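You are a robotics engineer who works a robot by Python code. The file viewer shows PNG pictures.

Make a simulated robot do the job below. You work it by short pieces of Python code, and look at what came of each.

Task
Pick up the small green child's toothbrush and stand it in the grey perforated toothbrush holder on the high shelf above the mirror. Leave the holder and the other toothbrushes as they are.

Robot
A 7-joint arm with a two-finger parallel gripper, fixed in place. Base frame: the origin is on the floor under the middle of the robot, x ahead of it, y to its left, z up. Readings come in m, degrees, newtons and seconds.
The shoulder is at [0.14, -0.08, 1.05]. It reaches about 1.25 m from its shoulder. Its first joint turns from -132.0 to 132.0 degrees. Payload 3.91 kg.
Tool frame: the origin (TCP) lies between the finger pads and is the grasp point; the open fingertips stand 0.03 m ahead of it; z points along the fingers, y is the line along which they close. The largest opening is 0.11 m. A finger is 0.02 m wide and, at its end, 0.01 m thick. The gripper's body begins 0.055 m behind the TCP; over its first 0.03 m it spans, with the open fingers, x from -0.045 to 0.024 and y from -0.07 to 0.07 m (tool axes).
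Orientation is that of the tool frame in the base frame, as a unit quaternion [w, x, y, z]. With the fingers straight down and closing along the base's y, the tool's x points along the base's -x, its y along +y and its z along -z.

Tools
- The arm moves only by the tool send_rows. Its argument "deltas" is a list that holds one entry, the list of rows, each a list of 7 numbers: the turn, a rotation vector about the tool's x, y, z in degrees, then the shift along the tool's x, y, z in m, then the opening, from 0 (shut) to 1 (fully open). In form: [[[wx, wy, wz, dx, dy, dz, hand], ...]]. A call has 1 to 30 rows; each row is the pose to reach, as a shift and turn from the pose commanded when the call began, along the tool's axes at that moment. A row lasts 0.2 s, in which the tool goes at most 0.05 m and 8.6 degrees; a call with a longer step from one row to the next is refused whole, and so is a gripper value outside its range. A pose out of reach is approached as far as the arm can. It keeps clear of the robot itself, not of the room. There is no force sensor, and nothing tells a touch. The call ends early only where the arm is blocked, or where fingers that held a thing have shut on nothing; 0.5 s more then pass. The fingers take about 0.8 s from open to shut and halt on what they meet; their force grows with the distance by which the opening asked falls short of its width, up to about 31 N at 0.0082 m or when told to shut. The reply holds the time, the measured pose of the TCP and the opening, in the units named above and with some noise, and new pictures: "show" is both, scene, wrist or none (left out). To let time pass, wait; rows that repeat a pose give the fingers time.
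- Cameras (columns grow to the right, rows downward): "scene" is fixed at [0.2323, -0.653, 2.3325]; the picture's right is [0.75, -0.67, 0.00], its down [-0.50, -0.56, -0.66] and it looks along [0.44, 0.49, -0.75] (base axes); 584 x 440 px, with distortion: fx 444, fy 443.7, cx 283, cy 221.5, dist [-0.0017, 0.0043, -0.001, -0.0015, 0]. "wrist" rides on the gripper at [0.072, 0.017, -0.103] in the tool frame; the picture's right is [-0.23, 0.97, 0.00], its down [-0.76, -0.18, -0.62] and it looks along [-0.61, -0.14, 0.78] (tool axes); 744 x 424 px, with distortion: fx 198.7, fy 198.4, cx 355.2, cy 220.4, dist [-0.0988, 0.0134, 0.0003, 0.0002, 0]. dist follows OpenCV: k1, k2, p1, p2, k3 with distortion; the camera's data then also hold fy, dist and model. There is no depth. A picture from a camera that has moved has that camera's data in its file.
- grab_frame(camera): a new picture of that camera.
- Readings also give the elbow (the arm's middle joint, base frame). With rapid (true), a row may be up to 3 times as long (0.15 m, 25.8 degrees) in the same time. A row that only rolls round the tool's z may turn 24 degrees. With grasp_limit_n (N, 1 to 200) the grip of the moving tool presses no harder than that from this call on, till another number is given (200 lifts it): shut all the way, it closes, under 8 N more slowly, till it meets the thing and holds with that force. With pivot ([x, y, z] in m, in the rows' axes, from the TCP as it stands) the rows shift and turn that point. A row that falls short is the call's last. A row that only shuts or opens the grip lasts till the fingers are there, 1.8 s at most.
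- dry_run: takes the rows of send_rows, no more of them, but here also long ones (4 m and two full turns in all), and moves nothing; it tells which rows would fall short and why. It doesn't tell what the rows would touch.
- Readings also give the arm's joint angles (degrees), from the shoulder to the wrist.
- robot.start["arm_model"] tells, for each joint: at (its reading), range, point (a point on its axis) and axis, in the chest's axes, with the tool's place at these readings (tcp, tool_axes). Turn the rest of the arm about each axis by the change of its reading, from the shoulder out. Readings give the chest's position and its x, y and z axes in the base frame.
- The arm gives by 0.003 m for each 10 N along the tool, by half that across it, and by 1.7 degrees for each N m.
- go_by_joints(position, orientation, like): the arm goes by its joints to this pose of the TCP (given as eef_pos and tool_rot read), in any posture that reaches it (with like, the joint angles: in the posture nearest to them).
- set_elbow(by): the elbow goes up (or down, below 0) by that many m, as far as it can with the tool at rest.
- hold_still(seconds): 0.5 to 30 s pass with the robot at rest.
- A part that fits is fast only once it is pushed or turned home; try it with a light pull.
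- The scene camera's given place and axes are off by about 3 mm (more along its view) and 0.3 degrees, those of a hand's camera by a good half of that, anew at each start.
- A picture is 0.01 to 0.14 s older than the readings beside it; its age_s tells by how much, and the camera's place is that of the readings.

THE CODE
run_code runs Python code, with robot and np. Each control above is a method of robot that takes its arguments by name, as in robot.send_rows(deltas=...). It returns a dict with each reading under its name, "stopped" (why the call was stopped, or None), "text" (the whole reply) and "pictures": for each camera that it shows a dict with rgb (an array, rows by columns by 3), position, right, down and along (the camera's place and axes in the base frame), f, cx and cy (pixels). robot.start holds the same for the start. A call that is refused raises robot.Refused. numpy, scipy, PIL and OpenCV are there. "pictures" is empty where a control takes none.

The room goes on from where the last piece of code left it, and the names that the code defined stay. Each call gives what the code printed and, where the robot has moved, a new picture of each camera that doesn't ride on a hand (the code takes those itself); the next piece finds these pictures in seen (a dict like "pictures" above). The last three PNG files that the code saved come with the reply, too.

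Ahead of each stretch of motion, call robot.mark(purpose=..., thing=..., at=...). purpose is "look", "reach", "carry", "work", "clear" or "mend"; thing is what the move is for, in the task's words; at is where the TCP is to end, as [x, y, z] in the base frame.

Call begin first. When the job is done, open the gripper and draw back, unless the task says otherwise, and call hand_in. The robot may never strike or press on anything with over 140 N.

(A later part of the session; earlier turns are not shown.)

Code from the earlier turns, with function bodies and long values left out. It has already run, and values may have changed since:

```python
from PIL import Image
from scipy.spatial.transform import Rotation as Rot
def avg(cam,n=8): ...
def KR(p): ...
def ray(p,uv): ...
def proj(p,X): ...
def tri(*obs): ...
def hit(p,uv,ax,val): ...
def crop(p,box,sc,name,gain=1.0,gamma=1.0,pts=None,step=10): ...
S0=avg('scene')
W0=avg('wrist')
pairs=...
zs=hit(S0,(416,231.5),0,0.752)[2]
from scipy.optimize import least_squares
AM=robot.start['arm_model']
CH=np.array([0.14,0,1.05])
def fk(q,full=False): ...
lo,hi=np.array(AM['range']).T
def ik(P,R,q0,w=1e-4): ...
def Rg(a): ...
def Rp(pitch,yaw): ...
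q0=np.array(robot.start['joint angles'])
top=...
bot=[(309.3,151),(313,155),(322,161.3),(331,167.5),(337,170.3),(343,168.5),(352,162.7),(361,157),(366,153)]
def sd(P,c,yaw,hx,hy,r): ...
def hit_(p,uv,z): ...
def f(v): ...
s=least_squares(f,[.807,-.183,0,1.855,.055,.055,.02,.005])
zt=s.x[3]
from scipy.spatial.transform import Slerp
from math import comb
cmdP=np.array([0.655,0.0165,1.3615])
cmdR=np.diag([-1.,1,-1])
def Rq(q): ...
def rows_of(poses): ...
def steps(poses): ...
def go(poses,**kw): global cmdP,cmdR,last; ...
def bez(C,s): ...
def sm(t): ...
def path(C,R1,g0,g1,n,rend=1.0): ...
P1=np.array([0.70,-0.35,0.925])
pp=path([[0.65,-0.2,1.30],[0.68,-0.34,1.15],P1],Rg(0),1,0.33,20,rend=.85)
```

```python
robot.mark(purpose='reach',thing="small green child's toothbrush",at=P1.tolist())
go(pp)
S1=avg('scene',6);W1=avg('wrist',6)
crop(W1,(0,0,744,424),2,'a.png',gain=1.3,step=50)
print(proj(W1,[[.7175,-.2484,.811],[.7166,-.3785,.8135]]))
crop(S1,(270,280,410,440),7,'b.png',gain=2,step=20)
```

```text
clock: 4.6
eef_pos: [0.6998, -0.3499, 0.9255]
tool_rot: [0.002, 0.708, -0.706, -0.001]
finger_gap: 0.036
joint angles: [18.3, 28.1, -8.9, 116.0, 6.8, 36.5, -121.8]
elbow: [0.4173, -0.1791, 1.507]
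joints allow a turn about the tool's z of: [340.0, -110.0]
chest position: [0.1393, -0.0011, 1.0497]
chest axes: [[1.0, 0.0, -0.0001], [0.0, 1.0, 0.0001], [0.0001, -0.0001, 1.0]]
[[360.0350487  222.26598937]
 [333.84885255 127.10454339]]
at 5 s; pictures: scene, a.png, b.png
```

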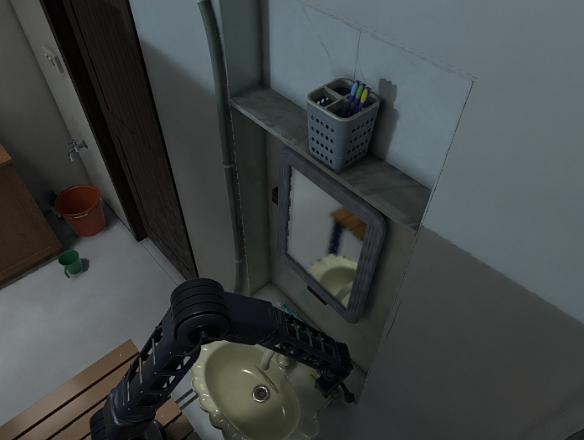

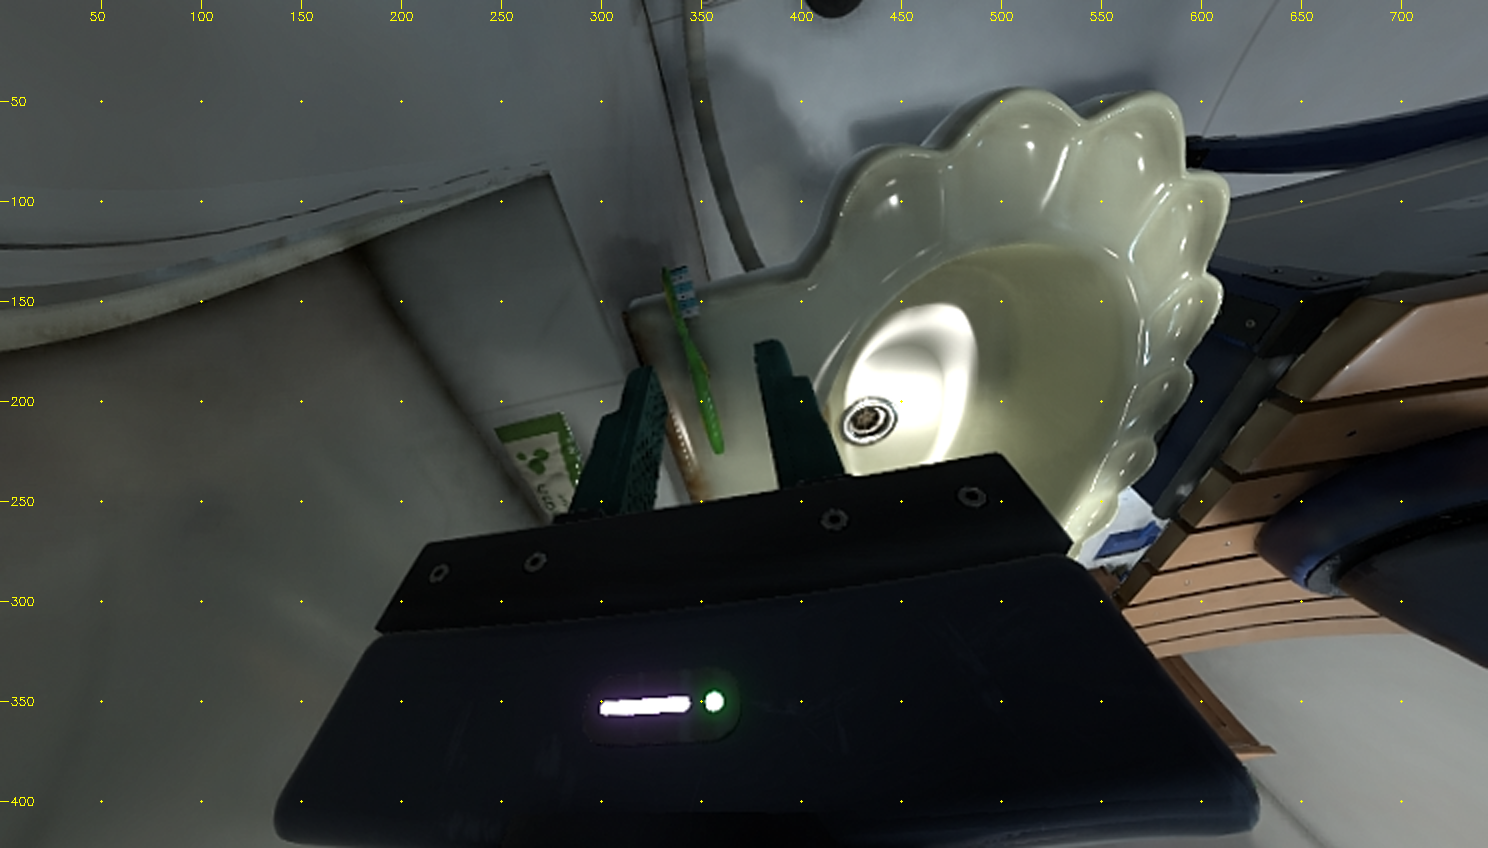

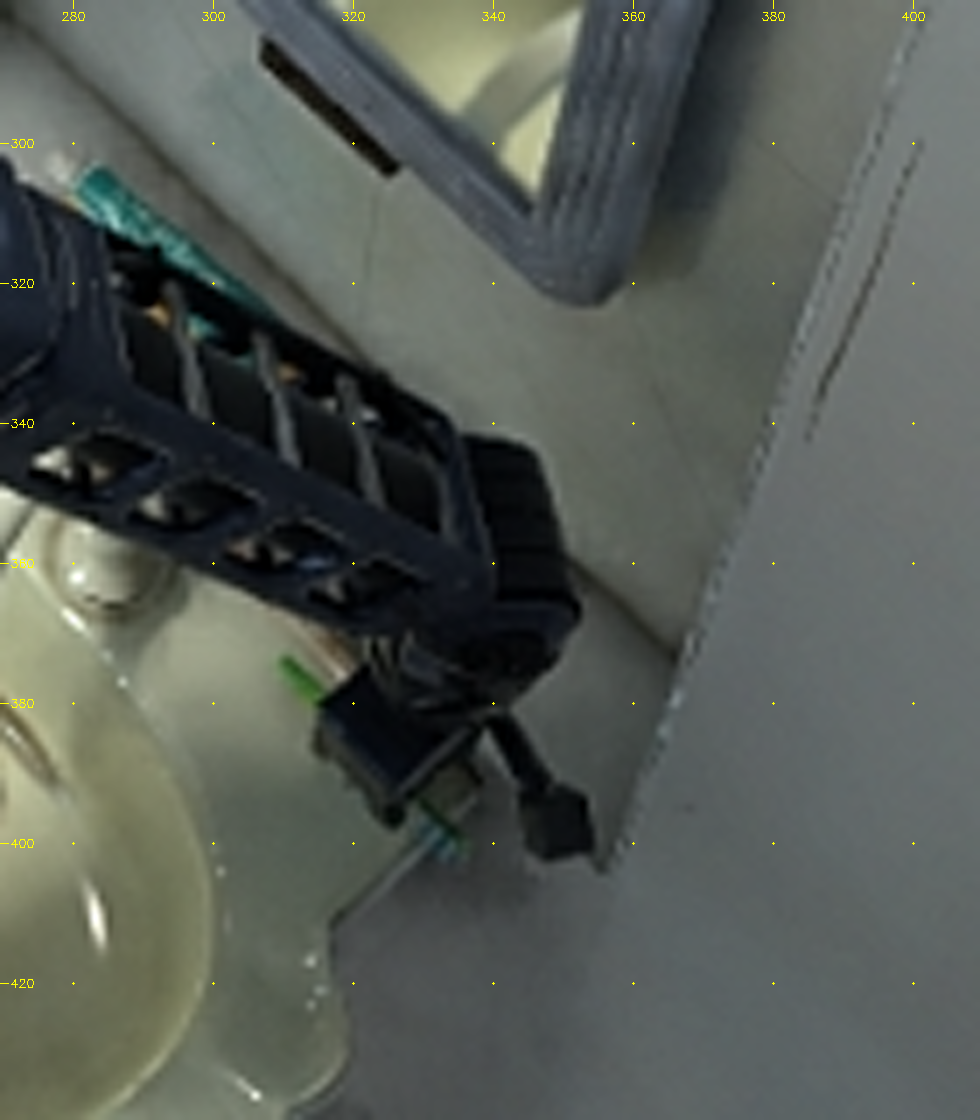

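```python
W1=avg('wrist',12)
crop(W1,(300,120,410,240),10,'a.png',gain=2.2,step=10)
print({k:v for k,v in W1.items() if k!='rgb'})
```

```text
{'position': array([ 0.685 , -0.4207,  1.0276]), 'right': array([-0.9741,  0.2262,  0.0025]), 'down': array([0.1787, 0.7628, 0.6215]), 'along': array([ 0.1387,  0.6058, -0.7834]), 'f': 198.7, 'cx': 355.2, 'cy': 220.4, 'fy': 198.4, 'dist': array([-0.0988,  0.0134,  0.0003,  0.0002,  0.    ]), 'model': 'radial', 'age_s': 0.023}
at 5 s; pictures: a.png
```

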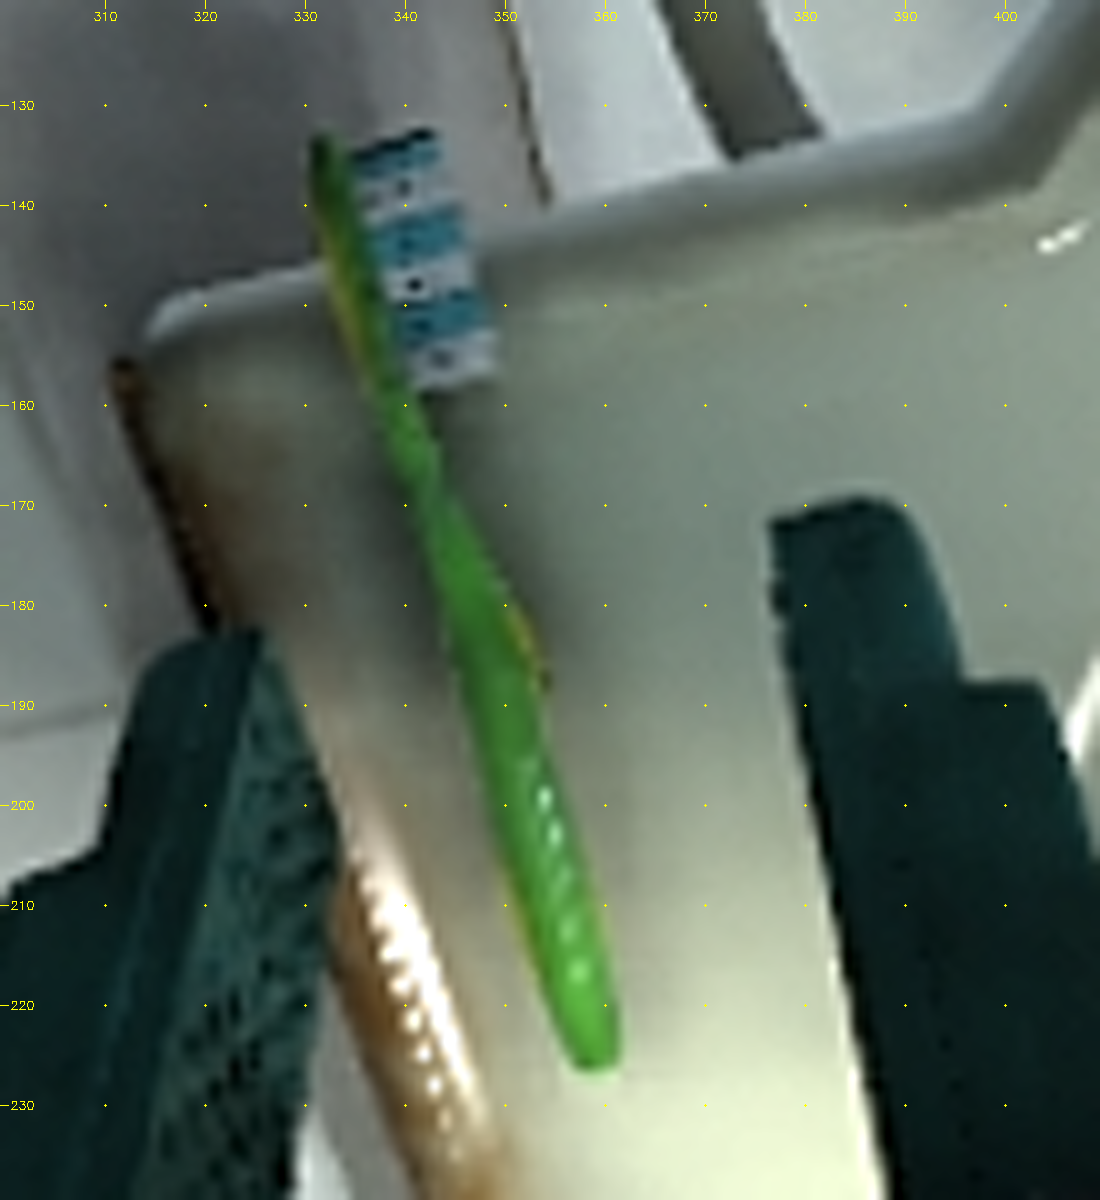

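```python
p3={'tail':(359,226.5),'head':(331.7,132.5),'sink corner':(311,155.5),'ledge front right':(274,86),'tube g1':(280,205.5),'tube g2':(247,213.5),'drain':(433.5,210.5)}
for k,c in p3.items():
    a,b=pairs[k]; print(k,'all',tri((S0,a),(W0,b),(W1,c)),'ww',tri((W0,b),(W1,c)))
Pm=np.array(last['eef_pos']);Rm=Rq(last['tool_rot'])
ft=[[.01,.018,.03],[.01,-.018,.03],[-.01,-.018,.03],[.01,.028,.03],[.01,-.028,.03]]
print(proj(W1,Pm+np.array(ft)@Rm.T))
crop(W1,(225,70,345,265),6,'a.png',gain=2.2,step=10)
crop(W1,(400,180,470,240),12,'b.png',gain=1,step=10)
crop(W0,(280,60,325,100),12,'c1.png',gain=1.3,step=10);crop(S0,(240,373,285,413),12,'c2.png',gain=1.8,step=10)
Image.fromarray(np.hstack([np.array(Image.open('c1.png')),np.array(Image.open('c2.png'))])).save('c.png')
import os; os.remove('c1.png');os.remove('c2.png')
```

```text
tail all (array([ 0.7175, -0.2474,  0.8156]), [0.0026, 0.0035, 0.0028]) ww (array([ 0.717 , -0.2458,  0.816 ]), [0.0028, 0.0028])
head all (array([ 0.7173, -0.3768,  0.816 ]), [0.0022, 0.0025, 0.0034]) ww (array([ 0.7169, -0.3751,  0.8185]), [0.0026, 0.0026])
sink corner all (array([ 0.7489, -0.3558,  0.8094]), [0.0015, 0.0023, 0.0023]) ww (array([ 0.7484, -0.3548,  0.8106]), [0.0021, 0.0021])
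ledge front right all (array([ 0.7501, -0.4314,  0.8407]), [0.0036, 0.0024, 0.0038]) ww (array([ 0.7472, -0.4272,  0.8475]), [0.0012, 0.0012])
tube g1 all (array([ 0.7969, -0.3181,  0.8395]), [0.002, 0.0019, 0.0015]) ww (array([ 0.796 , -0.317 ,  0.8403]), [0.0013, 0.0013])
tube g2 all (array([ 0.8423, -0.3173,  0.8397]), [0.0021, 0.0016, 0.0015]) ww (array([ 0.8411, -0.3162,  0.8407]), [0.0009, 0.0009])
drain all (array([ 0.5724, -0.1466,  0.6851]), [0.0031, 0.0046, 0.0039]) ww (array([ 0.5716, -0.1447,  0.685 ]), [0.0039, 0.0039])
[[378.64122898 169.24706045]
 [330.08684942 179.69694839]
 [337.71051369 201.88428915]
 [392.64797302 166.34065848]
 [317.25316046 182.55623809]]
at 5 s; pictures: a.png, b.png, c.png
```

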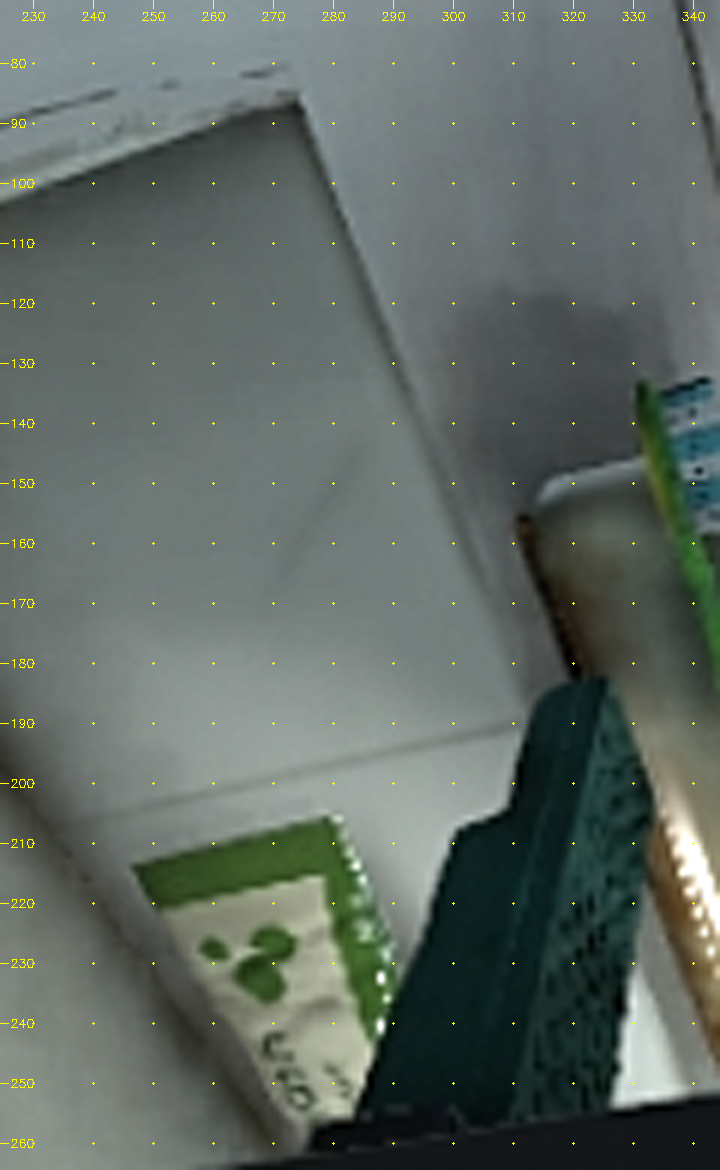

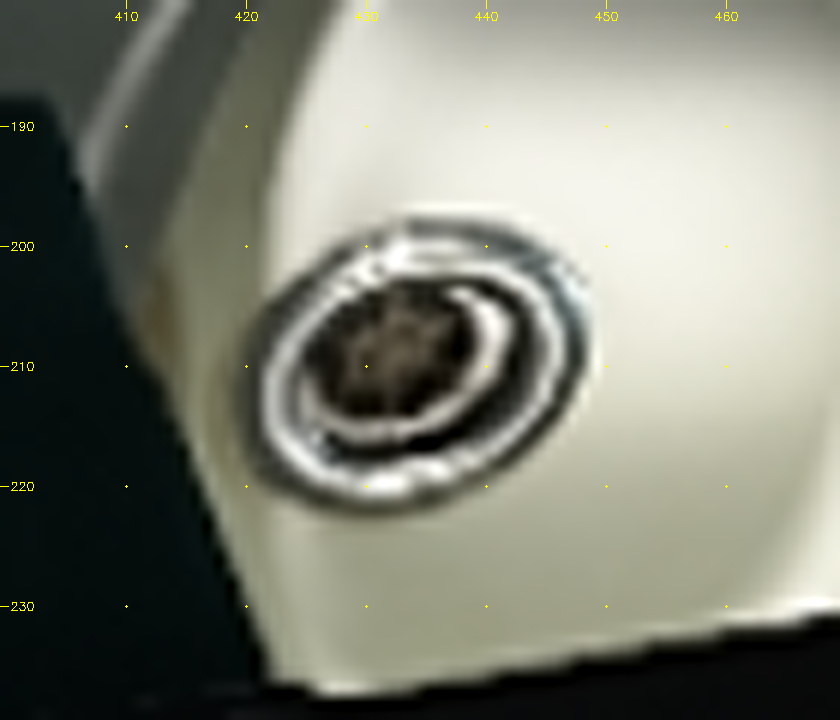

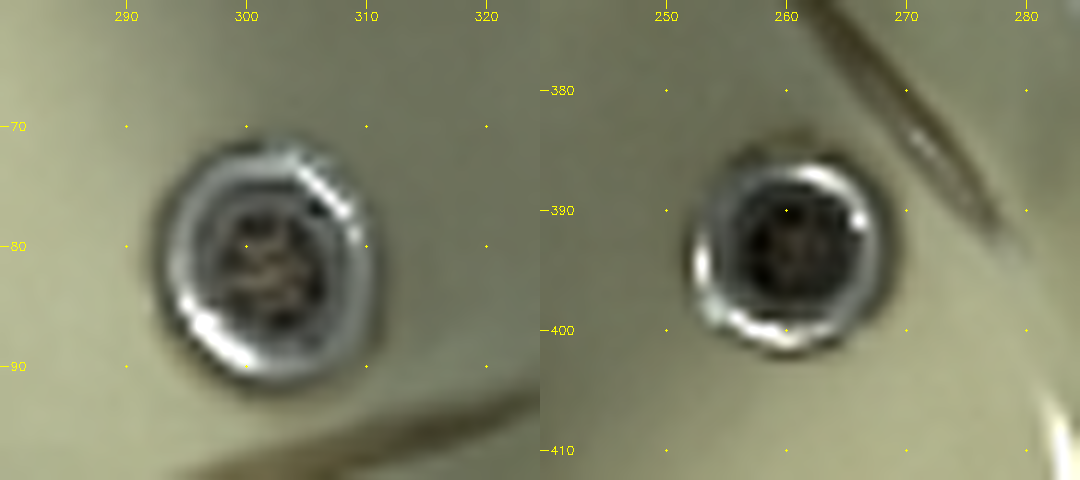

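```python
def corr(p,v):
    K,R=KR(p); q=dict(p); q['position']=np.array(p['position'])+R.T@v[:3]
    R2=Rot.from_rotvec(np.radians(v[3:6])).as_matrix()@R; q['right'],q['down'],q['along']=R2; return q
obs={'tail':{'S0':(309.8,373.3),'W0':(280.7,142.2),'W1':(359,226.2)},
'head':{'S0':(336.3,401.5),'W0':(246.3,152.4),'W1':(331.7,132.5)},
'sinkc':{'S0':(338,391),'W0':(257,158.7),'W1':(310.7,155.3)},
'ledge':{'S0':(356.5,404.5),'W0':(234.5,168),'W1':(274,86)},
'g1':{'S0':(340.7,370.3),'W0':(270,172.3),'W1':(280.3,205.4)},
'g2':{'S0':(349.5,361.7),'W0':(276,183.7),'W1':(246.5,213.6)},
'drain':{'S0':(260.4,393.4),'W0':(301.9,81.9),'W1':(433.9,209.9)},
'o1':{'S0':(306,339.7),'W0':(313.5,158)},'o2':{'S0':(315.7,330.3),'W0':(319.3,172.3)},
'mir':{'S0':(287,252.5),'W0':(369,225)},
'bristle':{'S0':(331.7,399.2),'W0':(248.8,149.6),'W1':(341.5,146)}}
cams={'S0':S0,'W0':W0,'W1':W1}
Pm1=np.array([0.6998,-0.3499,0.9255]);Rm1=Rq([0.002,0.708,-0.706,-0.001])
Wt=dict(W1); Wt['position']=Rm1.T@(W1['position']-Pm1)
for k in('right','down','along'):Wt[k]=Rm1.T@W1[k]
print(Wt['position'])
Wt['position']=np.array([.072,.017,-.103])
fing=[((1,1,.036),(376.3,171.5)),((1,-1,.036),(326,182.5)),((-1,-1,.036),(333.5,203)),((1,1,.11),(428,161.5)),((-1,1,.11),(428.3,183.5)),((1,-1,.11),(281.7,192.3)),((-1,-1,.11),(291,211))]
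names=list(obs)
def BA():
    names=list(obs); X0=np.array([tri(*[(cams[c],u) for c,u in obs[k].items()])[0] for k in names]); wn=[c for c in cams if c[0]=='W']
    def cs(v):
        return {c:(corr(cams[c],v[:6]) if c[0]=='S' else corr(cams[c],v[6:12]+v[14+6*wn.index(c):20+6*wn.index(c)])) for c in cams}
    n0=14+6*len(wn)
    def f(v):
        C=cs(v);X=v[n0:].reshape(-1,3)
        r=[v[:6]/[.003,.003,.005,.3,.3,.3],v[6:12]/[.0018,.0018,.003,.18,.18,.18],v[12:14]/.001,v[14:n0]/np.tile([.0004]*3+[.06]*3,len(wn))]
        for k,x in zip(names,X):
            for c,u in obs[k].items(): r.append((proj(C[c],x)[0]-u)/.5)
        w=corr(Wt,v[6:12])
        for (sx,sy,g),u in fing: r.append((proj(w,[sx*(.01+v[12]),sy*(g/2+v[13]),.03])[0]-u)/.7)
        return np.concatenate(r)
    s=least_squares(f,np.r_[np.zeros(n0),X0.ravel()],x_scale='jac',loss='soft_l1'); sd_=np.sqrt(np.diag(np.linalg.inv(s.jac.T@s.jac)))
    print('S',s.x[:6].round(4),'W',s.x[6:14].round(4),'rms',np.sqrt(np.mean(s.fun**2)).round(2))
    for i,k in enumerate(names): print(k,s.x[n0+3*i:n0+3*i+3].round(4),sd_[n0+3*i:n0+3*i+3].round(4))
    return s.x[:6],s.x[6:12],cs(s.x)
vS,vW,C=BA()
for z in (.812,.816):
  print(z,{k:hit(C['W1'],u,2,z)[:2].tolist() for k,u in {'headtip':(331.7,132.5),'headback':(332.7,147),'br top end':(343,132.5),'br low end':(349.5,156.5),'br low root':(341,158.5),'neckL':(340,168),'neckR':(344,167),'thumbR':(353.5,184),'thumbL':(344.7,186),'midL':(348.5,203),'midR':(357.3,201),'tail':(359,226.2),'edge':(360,139.5),'edge top':(362,146)}.items()})
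```

```text
[ 0.07090153  0.01543332 -0.10193564]
S [-0.0004 -0.0003  0.001  -0.0779  0.1373  0.0293] W [ 4.000e-04 -6.000e-04 -3.000e-04  1.051e-01 -3.208e-01 -2.190e-02
 -8.000e-04  9.000e-04] rms 0.38
tail [ 0.718  -0.2432  0.8131] [0.0009 0.0016 0.0024]
head [ 0.7186 -0.3736  0.8129] [0.0009 0.0011 0.0035]
sinkc [ 0.7508 -0.3529  0.8048] [0.0011 0.0012 0.0034]
ledge [ 0.7502 -0.4275  0.8385] [0.0015 0.0009 0.004 ]
g1 [ 0.7982 -0.3141  0.8354] [0.0013 0.0014 0.0026]
g2 [ 0.8445 -0.3135  0.8363] [0.0015 0.0014 0.0025]
drain [ 0.5711 -0.143   0.6835] [0.0014 0.0017 0.0028]
o1 [ 0.7881 -0.15    0.834 ] [0.0021 0.0018 0.0048]
o2 [ 0.8402 -0.1473  0.8359] [0.0024 0.0018 0.0049]
mir [0.834  0.0066 1.1644] [0.0031 0.0012 0.0037]
bristle [ 0.712  -0.3583  0.8155] [0.0008 0.0012 0.0034]
0.812 {'headtip': [0.7189, -0.3734], 'headback': [0.7222, -0.3584], 'br top end': [0.7074, -0.3707], 'br low end': [0.7071, -0.3438], 'br low root': [0.7169, -0.3438], 'neckL': [0.721, -0.333], 'neckR': [0.7162, -0.3331], 'thumbR': [0.7106, -0.3092], 'thumbL': [0.7217, -0.309], 'midL': [0.7232, -0.2838], 'midR': [0.7114, -0.2842], 'tail': [0.7183, -0.2422], 'edge': [0.6917, -0.3595], 'edge top': [0.6911, -0.3522]}
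0.816 {'headtip': [0.7182, -0.3743], 'headback': [0.7215, -0.3596], 'br top end': [0.707, -0.3716], 'br low end': [0.7066, -0.3453], 'br low root': [0.7163, -0.3452], 'neckL': [0.7203, -0.3346], 'neckR': [0.7156, -0.3348], 'thumbR': [0.7101, -0.3113], 'thumbL': [0.721, -0.3111], 'midL': [0.7225, -0.2864], 'midR': [0.7109, -0.2868], 'tail': [0.7177, -0.2455], 'edge': [0.6916, -0.3607], 'edge top': [0.691, -0.3535]}
at 5 s; pictures: none, as the robot has not moved
```

```python
for i in range(3): print(robot.grab_frame(camera='wrist')['pictures']['wrist']['position'])
print(fk(np.array(last['joint angles']))[0], fk(q0)[0])
def fixpos(p,P,R):
    q=dict(p); q['position']=np.array(P)+R@np.array([.072,.017,-.103]); return q
cams['W0']=fixpos(W0,[.6555,.0164,1.361],np.diag([-1.,1,-1])); cams['W1']=fixpos(W1,Pm1,Rm1)
vS,vW,C=BA()
print({k:hit(C['W1'],u,2,.814)[:2].tolist() for k,u in {'headtip':(331.7,132.5),'headback':(332.7,147),'br top end':(343,132.5),'br low end':(349.5,156.5),'tail':(359,226.2)}.items()})
th=np.linspace(0,2*np.pi,24);ax=np.array([-.182,.9833,0]);fw=np.array([.9833,.182,0]);c=np.array([.655,.0165,1.567])
pts=[c+s*ax*.04+.04*(np.cos(t)*fw+np.sin(t)*np.array([0,0,1])) for t in th for s in(-1,1)]
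crop(S0,(190,160,280,275),7,'a.png',gain=2.5,gamma=.7,pts=proj(C['S0'],pts+[[.655+a,.0165+b,1.331] for a in(-.01,.01) for b in(-.065,-.055,.055,.065)]))
```

```text
[ 0.685  -0.4207  1.0276]
[ 0.685  -0.4207  1.0276]
[ 0.685  -0.4207  1.0276]
[ 0.70057227 -0.34945569  0.9260035 ] [0.6543506  0.01630829 1.36201628]
S [-0.0004 -0.0002  0.0007 -0.0411  0.117  -0.0027] W [ 0.0007 -0.0003 -0.0004  0.021  -0.1768 -0.031  -0.0008  0.0009] rms 0.34
tail [ 0.7168 -0.2447  0.8143] [0.0009 0.0016 0.0023]
head [ 0.7172 -0.375   0.8142] [0.0008 0.001  0.0034]
sinkc [ 0.7494 -0.3543  0.806 ] [0.0011 0.0012 0.0033]
ledge [ 0.7488 -0.4289  0.8396] [0.0014 0.0009 0.0038]
g1 [ 0.7969 -0.3155  0.8367] [0.0013 0.0013 0.0025]
g2 [ 0.8432 -0.315   0.8377] [0.0015 0.0013 0.0024]
drain [ 0.5703 -0.1447  0.6845] [0.0013 0.0017 0.0027]
o1 [ 0.787  -0.1517  0.8353] [0.002  0.0017 0.0047]
o2 [ 0.8389 -0.1491  0.8372] [0.0023 0.0018 0.0048]
mir [0.8331 0.005  1.1651] [0.0031 0.0012 0.0037]
bristle [ 0.7106 -0.3597  0.8168] [0.0008 0.0011 0.0032]
{'headtip': [0.7173, -0.3749], 'headback': [0.7207, -0.36], 'br top end': [0.7059, -0.3722], 'br low end': [0.7056, -0.3455], 'tail': [0.7169, -0.2443]}
at 5 s; pictures: a.png
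```

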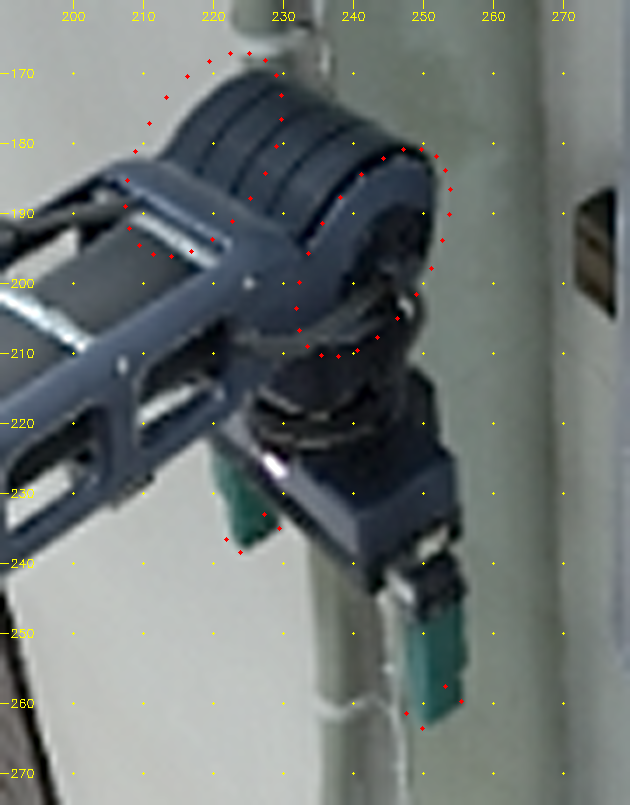

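```python
PG=np.array([0.7137,-0.3645,0.8365])
robot.mark(purpose='reach',thing="small green child's toothbrush",at=PG.tolist())
pp=path([[.7137,-.3645,.895],[.7137,-.3645,.875],PG],Rg(0),.33,.25,8,rend=.6)
go(pp)
W2=avg('wrist',10); L2=last
crop(W2,(290,130,420,270),8,'a.png',gain=2.2,step=10,pts=proj(corr(W2,vW),[[.7172,-.375,.8142],[.7168,-.2447,.8143],[.7059,-.3722,.814],[.7056,-.3455,.814]]))
crop(W2,(0,0,744,424),2,'b.png',gain=1.5,step=50)
print(W2['position'])
```

```text
clock: 6.9
eef_pos: [0.7147, -0.364, 0.8374]
tool_rot: [0.002, 0.708, -0.706, -0.001]
finger_gap: 0.0288
joint angles: [20.6, 36.9, -7.1, 114.3, 8.4, 29.5, -123.7]
elbow: [0.4742, -0.2108, 1.4557]
joints allow a turn about the tool's z of: [340.0, -110.0]
chest position: [0.1393, -0.001, 1.0497]
chest axes: [[1.0, 0.0, -0.0001], [0.0, 1.0, 0.0], [0.0001, 0.0, 1.0]]
[ 0.6974 -0.4359  0.9393]
at 7 s; pictures: scene, a.png, b.png
```

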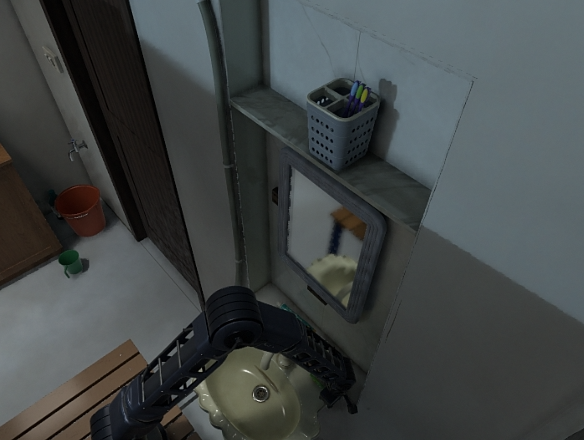

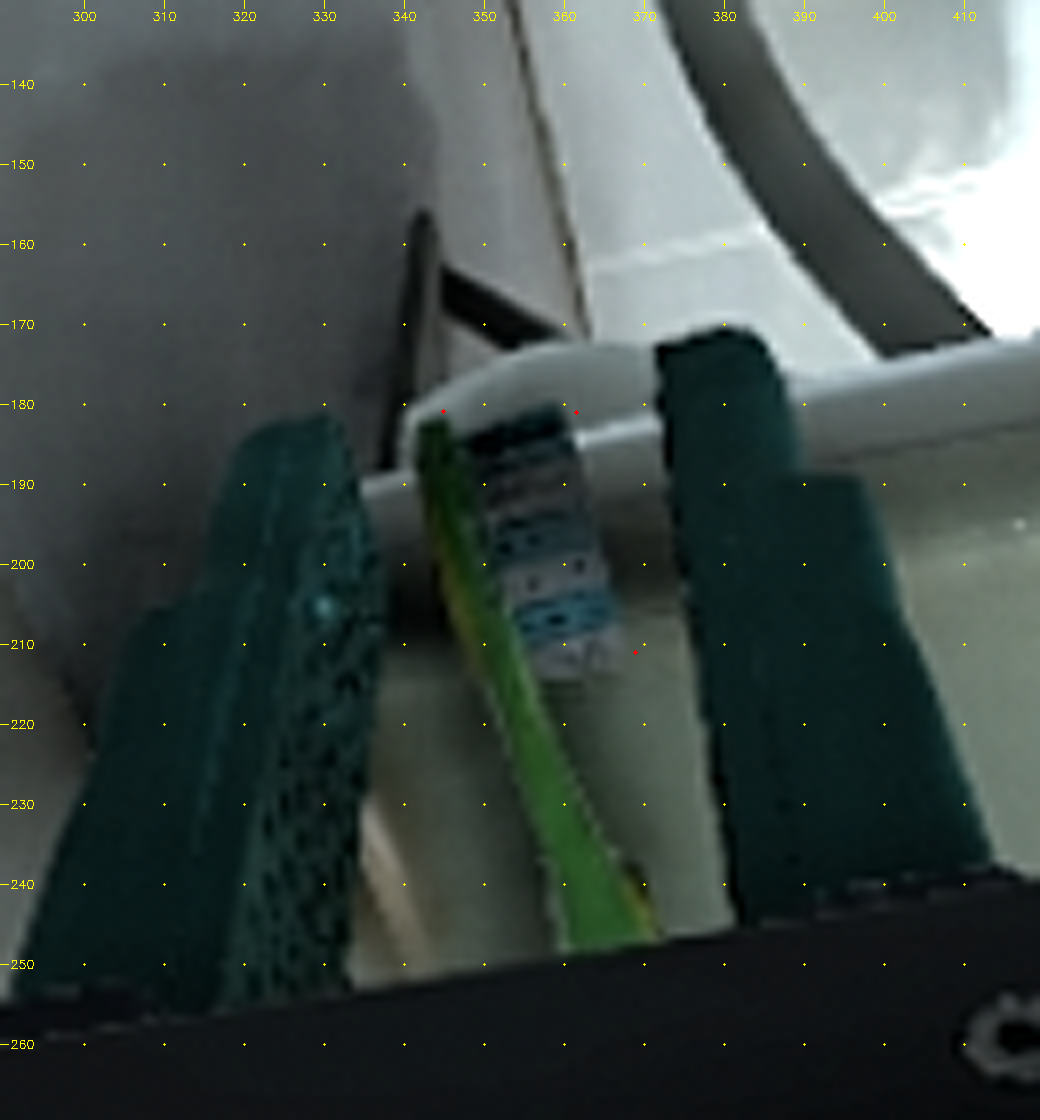

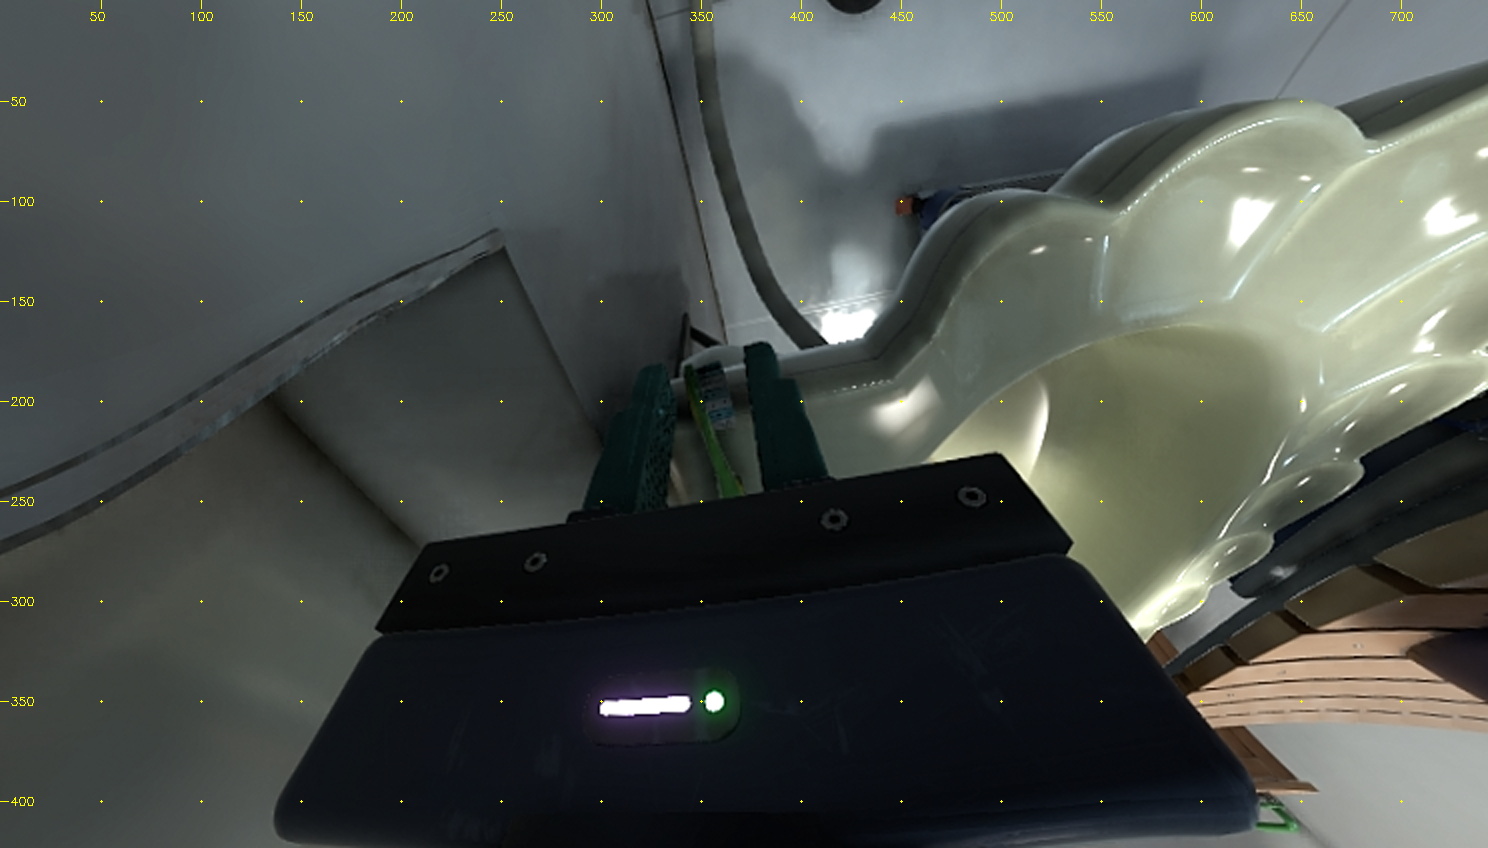

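```python
go([(PG,Rg(0),0)],grasp_limit_n=12)
W3=avg('wrist',10); L3=last
crop(W3,(290,130,420,270),8,'a.png',gain=2.6,step=10)
```

```text
clock: 8.2
eef_pos: [0.7147, -0.3642, 0.8369]
tool_rot: [0.002, 0.707, -0.707, -0.002]
finger_gap: 0.0141
joint angles: [20.5, 37.0, -7.2, 114.2, 8.6, 29.5, -123.8]
elbow: [0.4757, -0.2109, 1.4542]
joints allow a turn about the tool's z of: [340.0, -110.0]
chest position: [0.1393, -0.0011, 1.0497]
chest axes: [[1.0, 0.0, -0.0001], [0.0, 1.0, 0.0001], [0.0001, -0.0001, 1.0]]
at 8 s; pictures: scene, a.png
```

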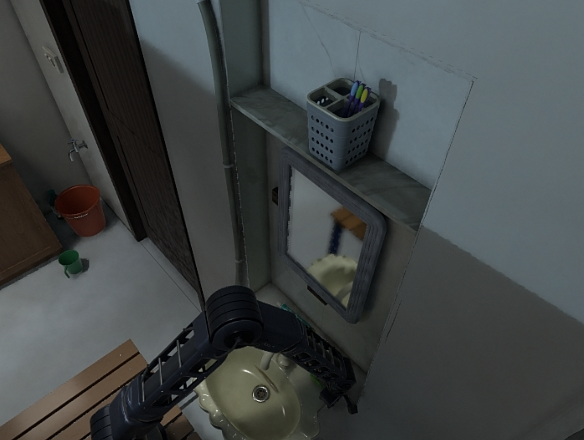

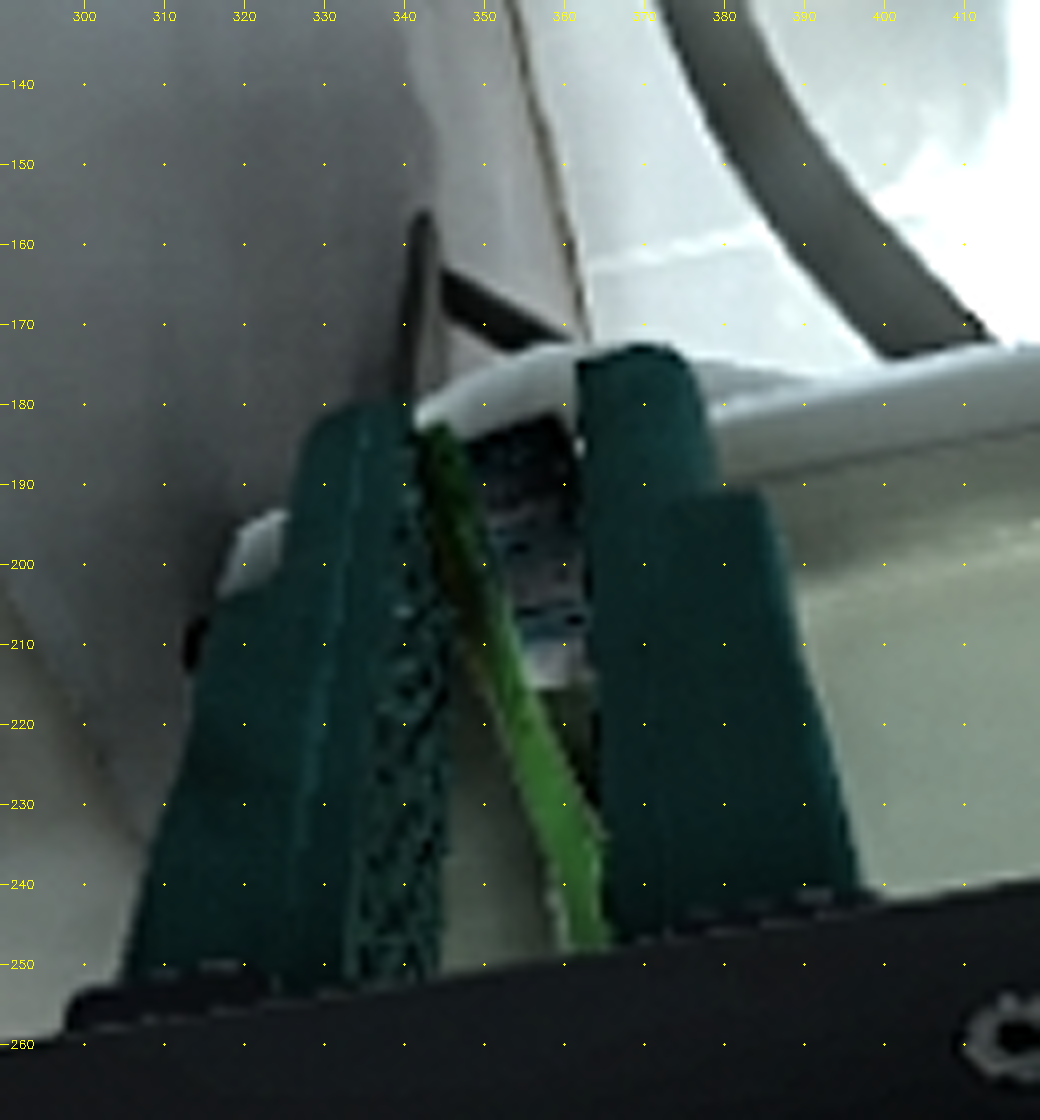

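```python
TAIL=np.array([-.1195,-.002,.022])
def trap(n,a):
    v=np.minimum(1,np.minimum((np.arange(n)+.5)/a,(n-np.arange(n)-.5)/a)); return np.cumsum(v)/v.sum()
def arc(Cs,fr):
    ss=np.linspace(0,1,600);pts=np.array([bez(Cs,s) for s in ss]);L=np.r_[0,np.cumsum(np.linalg.norm(np.diff(pts,axis=0),axis=1))]
    return [bez(Cs,np.interp(f*L[-1],L,ss)) for f in fr]
YAW=-28
P2=np.array([0.655,-0.135,1.925])
fr=trap(30,4.5)
Ps=arc([cmdP,[.705,-.3645,1.1],[.63,-.31,1.4],[.60,-.15,1.75],P2],fr)
pp=[]
for f_,P in zip(fr,Ps):
    uy=sm((f_-.05)/.75); up=sm((f_-.12)/.88)
    pp.append((P,Rp(90-90*up,-90+(YAW+90)*uy),0))
print(steps(pp)); q=np.array(last['joint angles'])
for P,R,g in pp:
    q,e=ik(P,R,q); print(P.round(3),(P+R@TAIL).round(3),q,e)
print(robot.dry_run(deltas=[rows_of(pp)])['text'])
Re=Rp(-8,YAW);Pe=np.array([.782,-.153,1.868])-Re@TAIL
Rf=Rp(6,YAW);Pf=np.array([.772,-.148,1.745])-Rf@TAIL
print(Pe,ik(Pe,Re,q),Pf,ik(Pf,Rf,q))
print(robot.dry_run(deltas=[rows_of(pp[1::2]+[(Pe,Re,0),(Pf,Rf,0)])])['text'])
```

```text
(np.float64(0.04396365493014399), np.float64(7.492419701447696))
[ 0.714 -0.364  0.841] [ 0.716 -0.245  0.819] [  20.6   36.6   -7.2  114.3    8.6   29.7 -123.9] 0.0
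[ 0.713 -0.364  0.856] [ 0.715 -0.245  0.834] [  20.4   35.2   -7.5  114.3    8.4   30.9 -123.7] 0.0
[ 0.712 -0.364  0.88 ] [ 0.714 -0.244  0.858] [  20.    33.    -7.9  114.4    7.9   33.1 -123.3] 0.0
[ 0.709 -0.363  0.914] [ 0.711 -0.243  0.892] [  19.5   30.    -8.5  114.4    7.2   36.1 -122.8] 0.0
[ 0.705 -0.36   0.958] [ 0.705 -0.241  0.936] [  19.    26.2   -8.9  114.2    6.1   40.1 -122.8] 0.0
[ 0.701 -0.356  1.002] [ 0.697 -0.237  0.979] [  18.6   22.4   -9.2  113.7    4.7   44.1 -123.3] 0.0
[ 0.696 -0.352  1.045] [ 0.686 -0.233  1.02 ] [  17.7   18.7   -9.4  113.3    2.4   47.5 -123.6] 0.0
[ 0.69  -0.346  1.088] [ 0.674 -0.229  1.059] [  16.6   14.9   -9.5  112.8   -0.7   50.4 -123.9] 0.0
[ 0.684 -0.339  1.131] [ 0.661 -0.225  1.096] [  15.4   11.2   -9.3  112.3   -4.3   52.8 -124.4] 0.0
[ 0.679 -0.332  1.174] [ 0.648 -0.222  1.132] [  14.2    7.5   -8.9  111.8   -8.2   54.6 -125. ] 0.0
[ 0.673 -0.323  1.217] [ 0.635 -0.22   1.166] [  13.     3.7   -8.1  111.4  -12.3   55.7 -126. ] 0.0
[ 0.667 -0.314  1.26 ] [ 0.623 -0.218  1.2  ] [  12.     0.    -7.1  111.   -16.3   56.2 -127.3] 0.0
[ 0.661 -0.304  1.302] [ 0.612 -0.217  1.233] [  11.2   -3.6   -6.   110.6  -20.1   55.9 -129. ] 0.0
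[ 0.656 -0.294  1.345] [ 0.604 -0.217  1.266] [  10.4   -7.    -4.9  110.2  -23.5   55.  -131. ] 0.0
[ 0.651 -0.282  1.387] [ 0.598 -0.217  1.299] [   9.7  -10.3   -3.9  109.6  -26.4   53.3 -133.1] 0.0
[ 0.646 -0.271  1.429] [ 0.595 -0.217  1.333] [   9.   -13.3   -3.1  108.9  -28.8   51.1 -135.3] 0.0
[ 0.642 -0.259  1.471] [ 0.595 -0.215  1.368] [   8.3  -15.9   -2.4  108.   -30.8   48.5 -137.4] 0.0
[ 0.638 -0.246  1.513] [ 0.597 -0.213  1.404] [   7.6  -18.1   -1.9  106.8  -32.4   45.6 -139.2] 0.0
[ 0.635 -0.234  1.555] [ 0.601 -0.209  1.441] [   6.9  -19.8   -1.4  105.2  -33.8   42.8 -140.5] 0.0
[ 0.632 -0.221  1.597] [ 0.607 -0.203  1.479] [   6.5  -21.    -0.7  103.2  -35.3   40.2 -141.2] 0.0
[ 0.63  -0.208  1.639] [ 0.614 -0.197  1.519] [   6.5  -21.7    0.3  100.7  -36.8   38.1 -141.2] 0.0
[ 0.629 -0.195  1.681] [ 0.622 -0.189  1.56 ] [   7.   -21.7    1.8   97.7  -38.6   36.7 -140.5] 0.0
[ 0.629 -0.182  1.723] [ 0.63  -0.18   1.601] [   8.1  -21.1    3.8   94.   -40.8   36.3 -139.2] 0.0
[ 0.631 -0.17   1.765] [ 0.638 -0.172  1.644] [   9.   -20.     5.7   89.5  -42.8   36.7 -138.3] 0.0
[ 0.634 -0.158  1.807] [ 0.647 -0.163  1.687] [   9.3  -18.3    7.3   84.2  -44.1   38.  -138.2] 0.0
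[ 0.639 -0.148  1.85 ] [ 0.656 -0.155  1.73 ] [   9.1  -15.8    8.6   77.7  -44.8   40.2 -139.3] 0.0
[ 0.644 -0.141  1.883] [ 0.664 -0.149  1.763] [   8.6  -13.3    9.5   71.7  -44.9   42.7 -141.1] 0.0
[ 0.65  -0.137  1.906] [ 0.67  -0.146  1.787] [   8.1  -11.    10.1   66.6  -44.6   45.  -142.8] 0.0
[ 0.654 -0.135  1.92 ] [ 0.674 -0.144  1.801] [   7.8   -9.4   10.5   63.3  -44.4   46.6 -144.1] 0.0
[ 0.655 -0.135  1.925] [ 0.675 -0.144  1.806] [   7.7   -8.9   10.6   62.1  -44.3   47.1 -144.5] 0.0
every row is in reach
[ 0.74714079 -0.13673017  1.98327523] (array([   4.1,    5.1,   11.4,   42.6,  -52.6,   45.8, -144.5]), np.float64(0.0)) [ 0.76277165 -0.14535834  1.86614499] (array([   7.3,   -0.5,   11. ,   59.4,  -44.7,   48. , -142.6]), np.float64(0.0))
every row is in reach
at 8 s; pictures: scene
```

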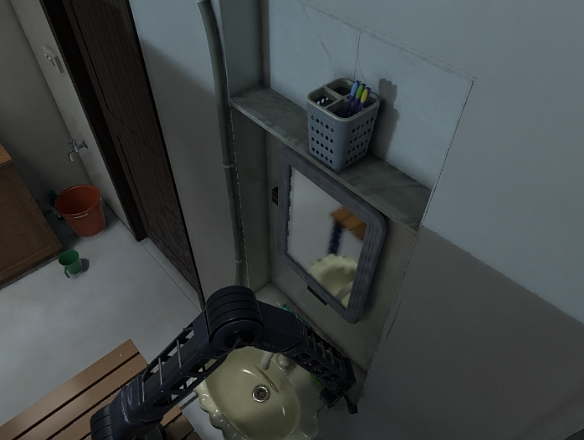

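```python
robot.mark(purpose='carry',thing="small green child's toothbrush",at=P2.tolist())
go(pp); L4=last
S4=avg('scene',10);W4=avg('wrist',10)
Pm=np.array(last['eef_pos']);Rm=Rq(last['tool_rot'])
crop(W4,(0,0,744,424),2,'a.png',gain=1.3,step=50)
crop(S4,(200,40,400,220),6,'b.png',gain=1.6,step=20,pts=proj(corr(S4,vS),[Pm+Rm@TAIL]))
```

```text
clock: 14.7
eef_pos: [0.6549, -0.1356, 1.9249]
tool_rot: [0.171, 0.686, -0.173, 0.686]
finger_gap: 0.0141
joint angles: [4.9, -8.8, 8.7, 61.9, -45.3, 47.6, -144.0]
elbow: [0.1014, -0.0699, 1.5916]
joints allow a turn about the tool's z of: [360.0, -30.0]
chest position: [0.1392, -0.001, 1.0497]
chest axes: [[1.0, 0.0, 0.0], [0.0, 1.0, 0.0], [0.0, 0.0, 1.0]]
at 15 s; pictures: scene, a.png, b.png
```

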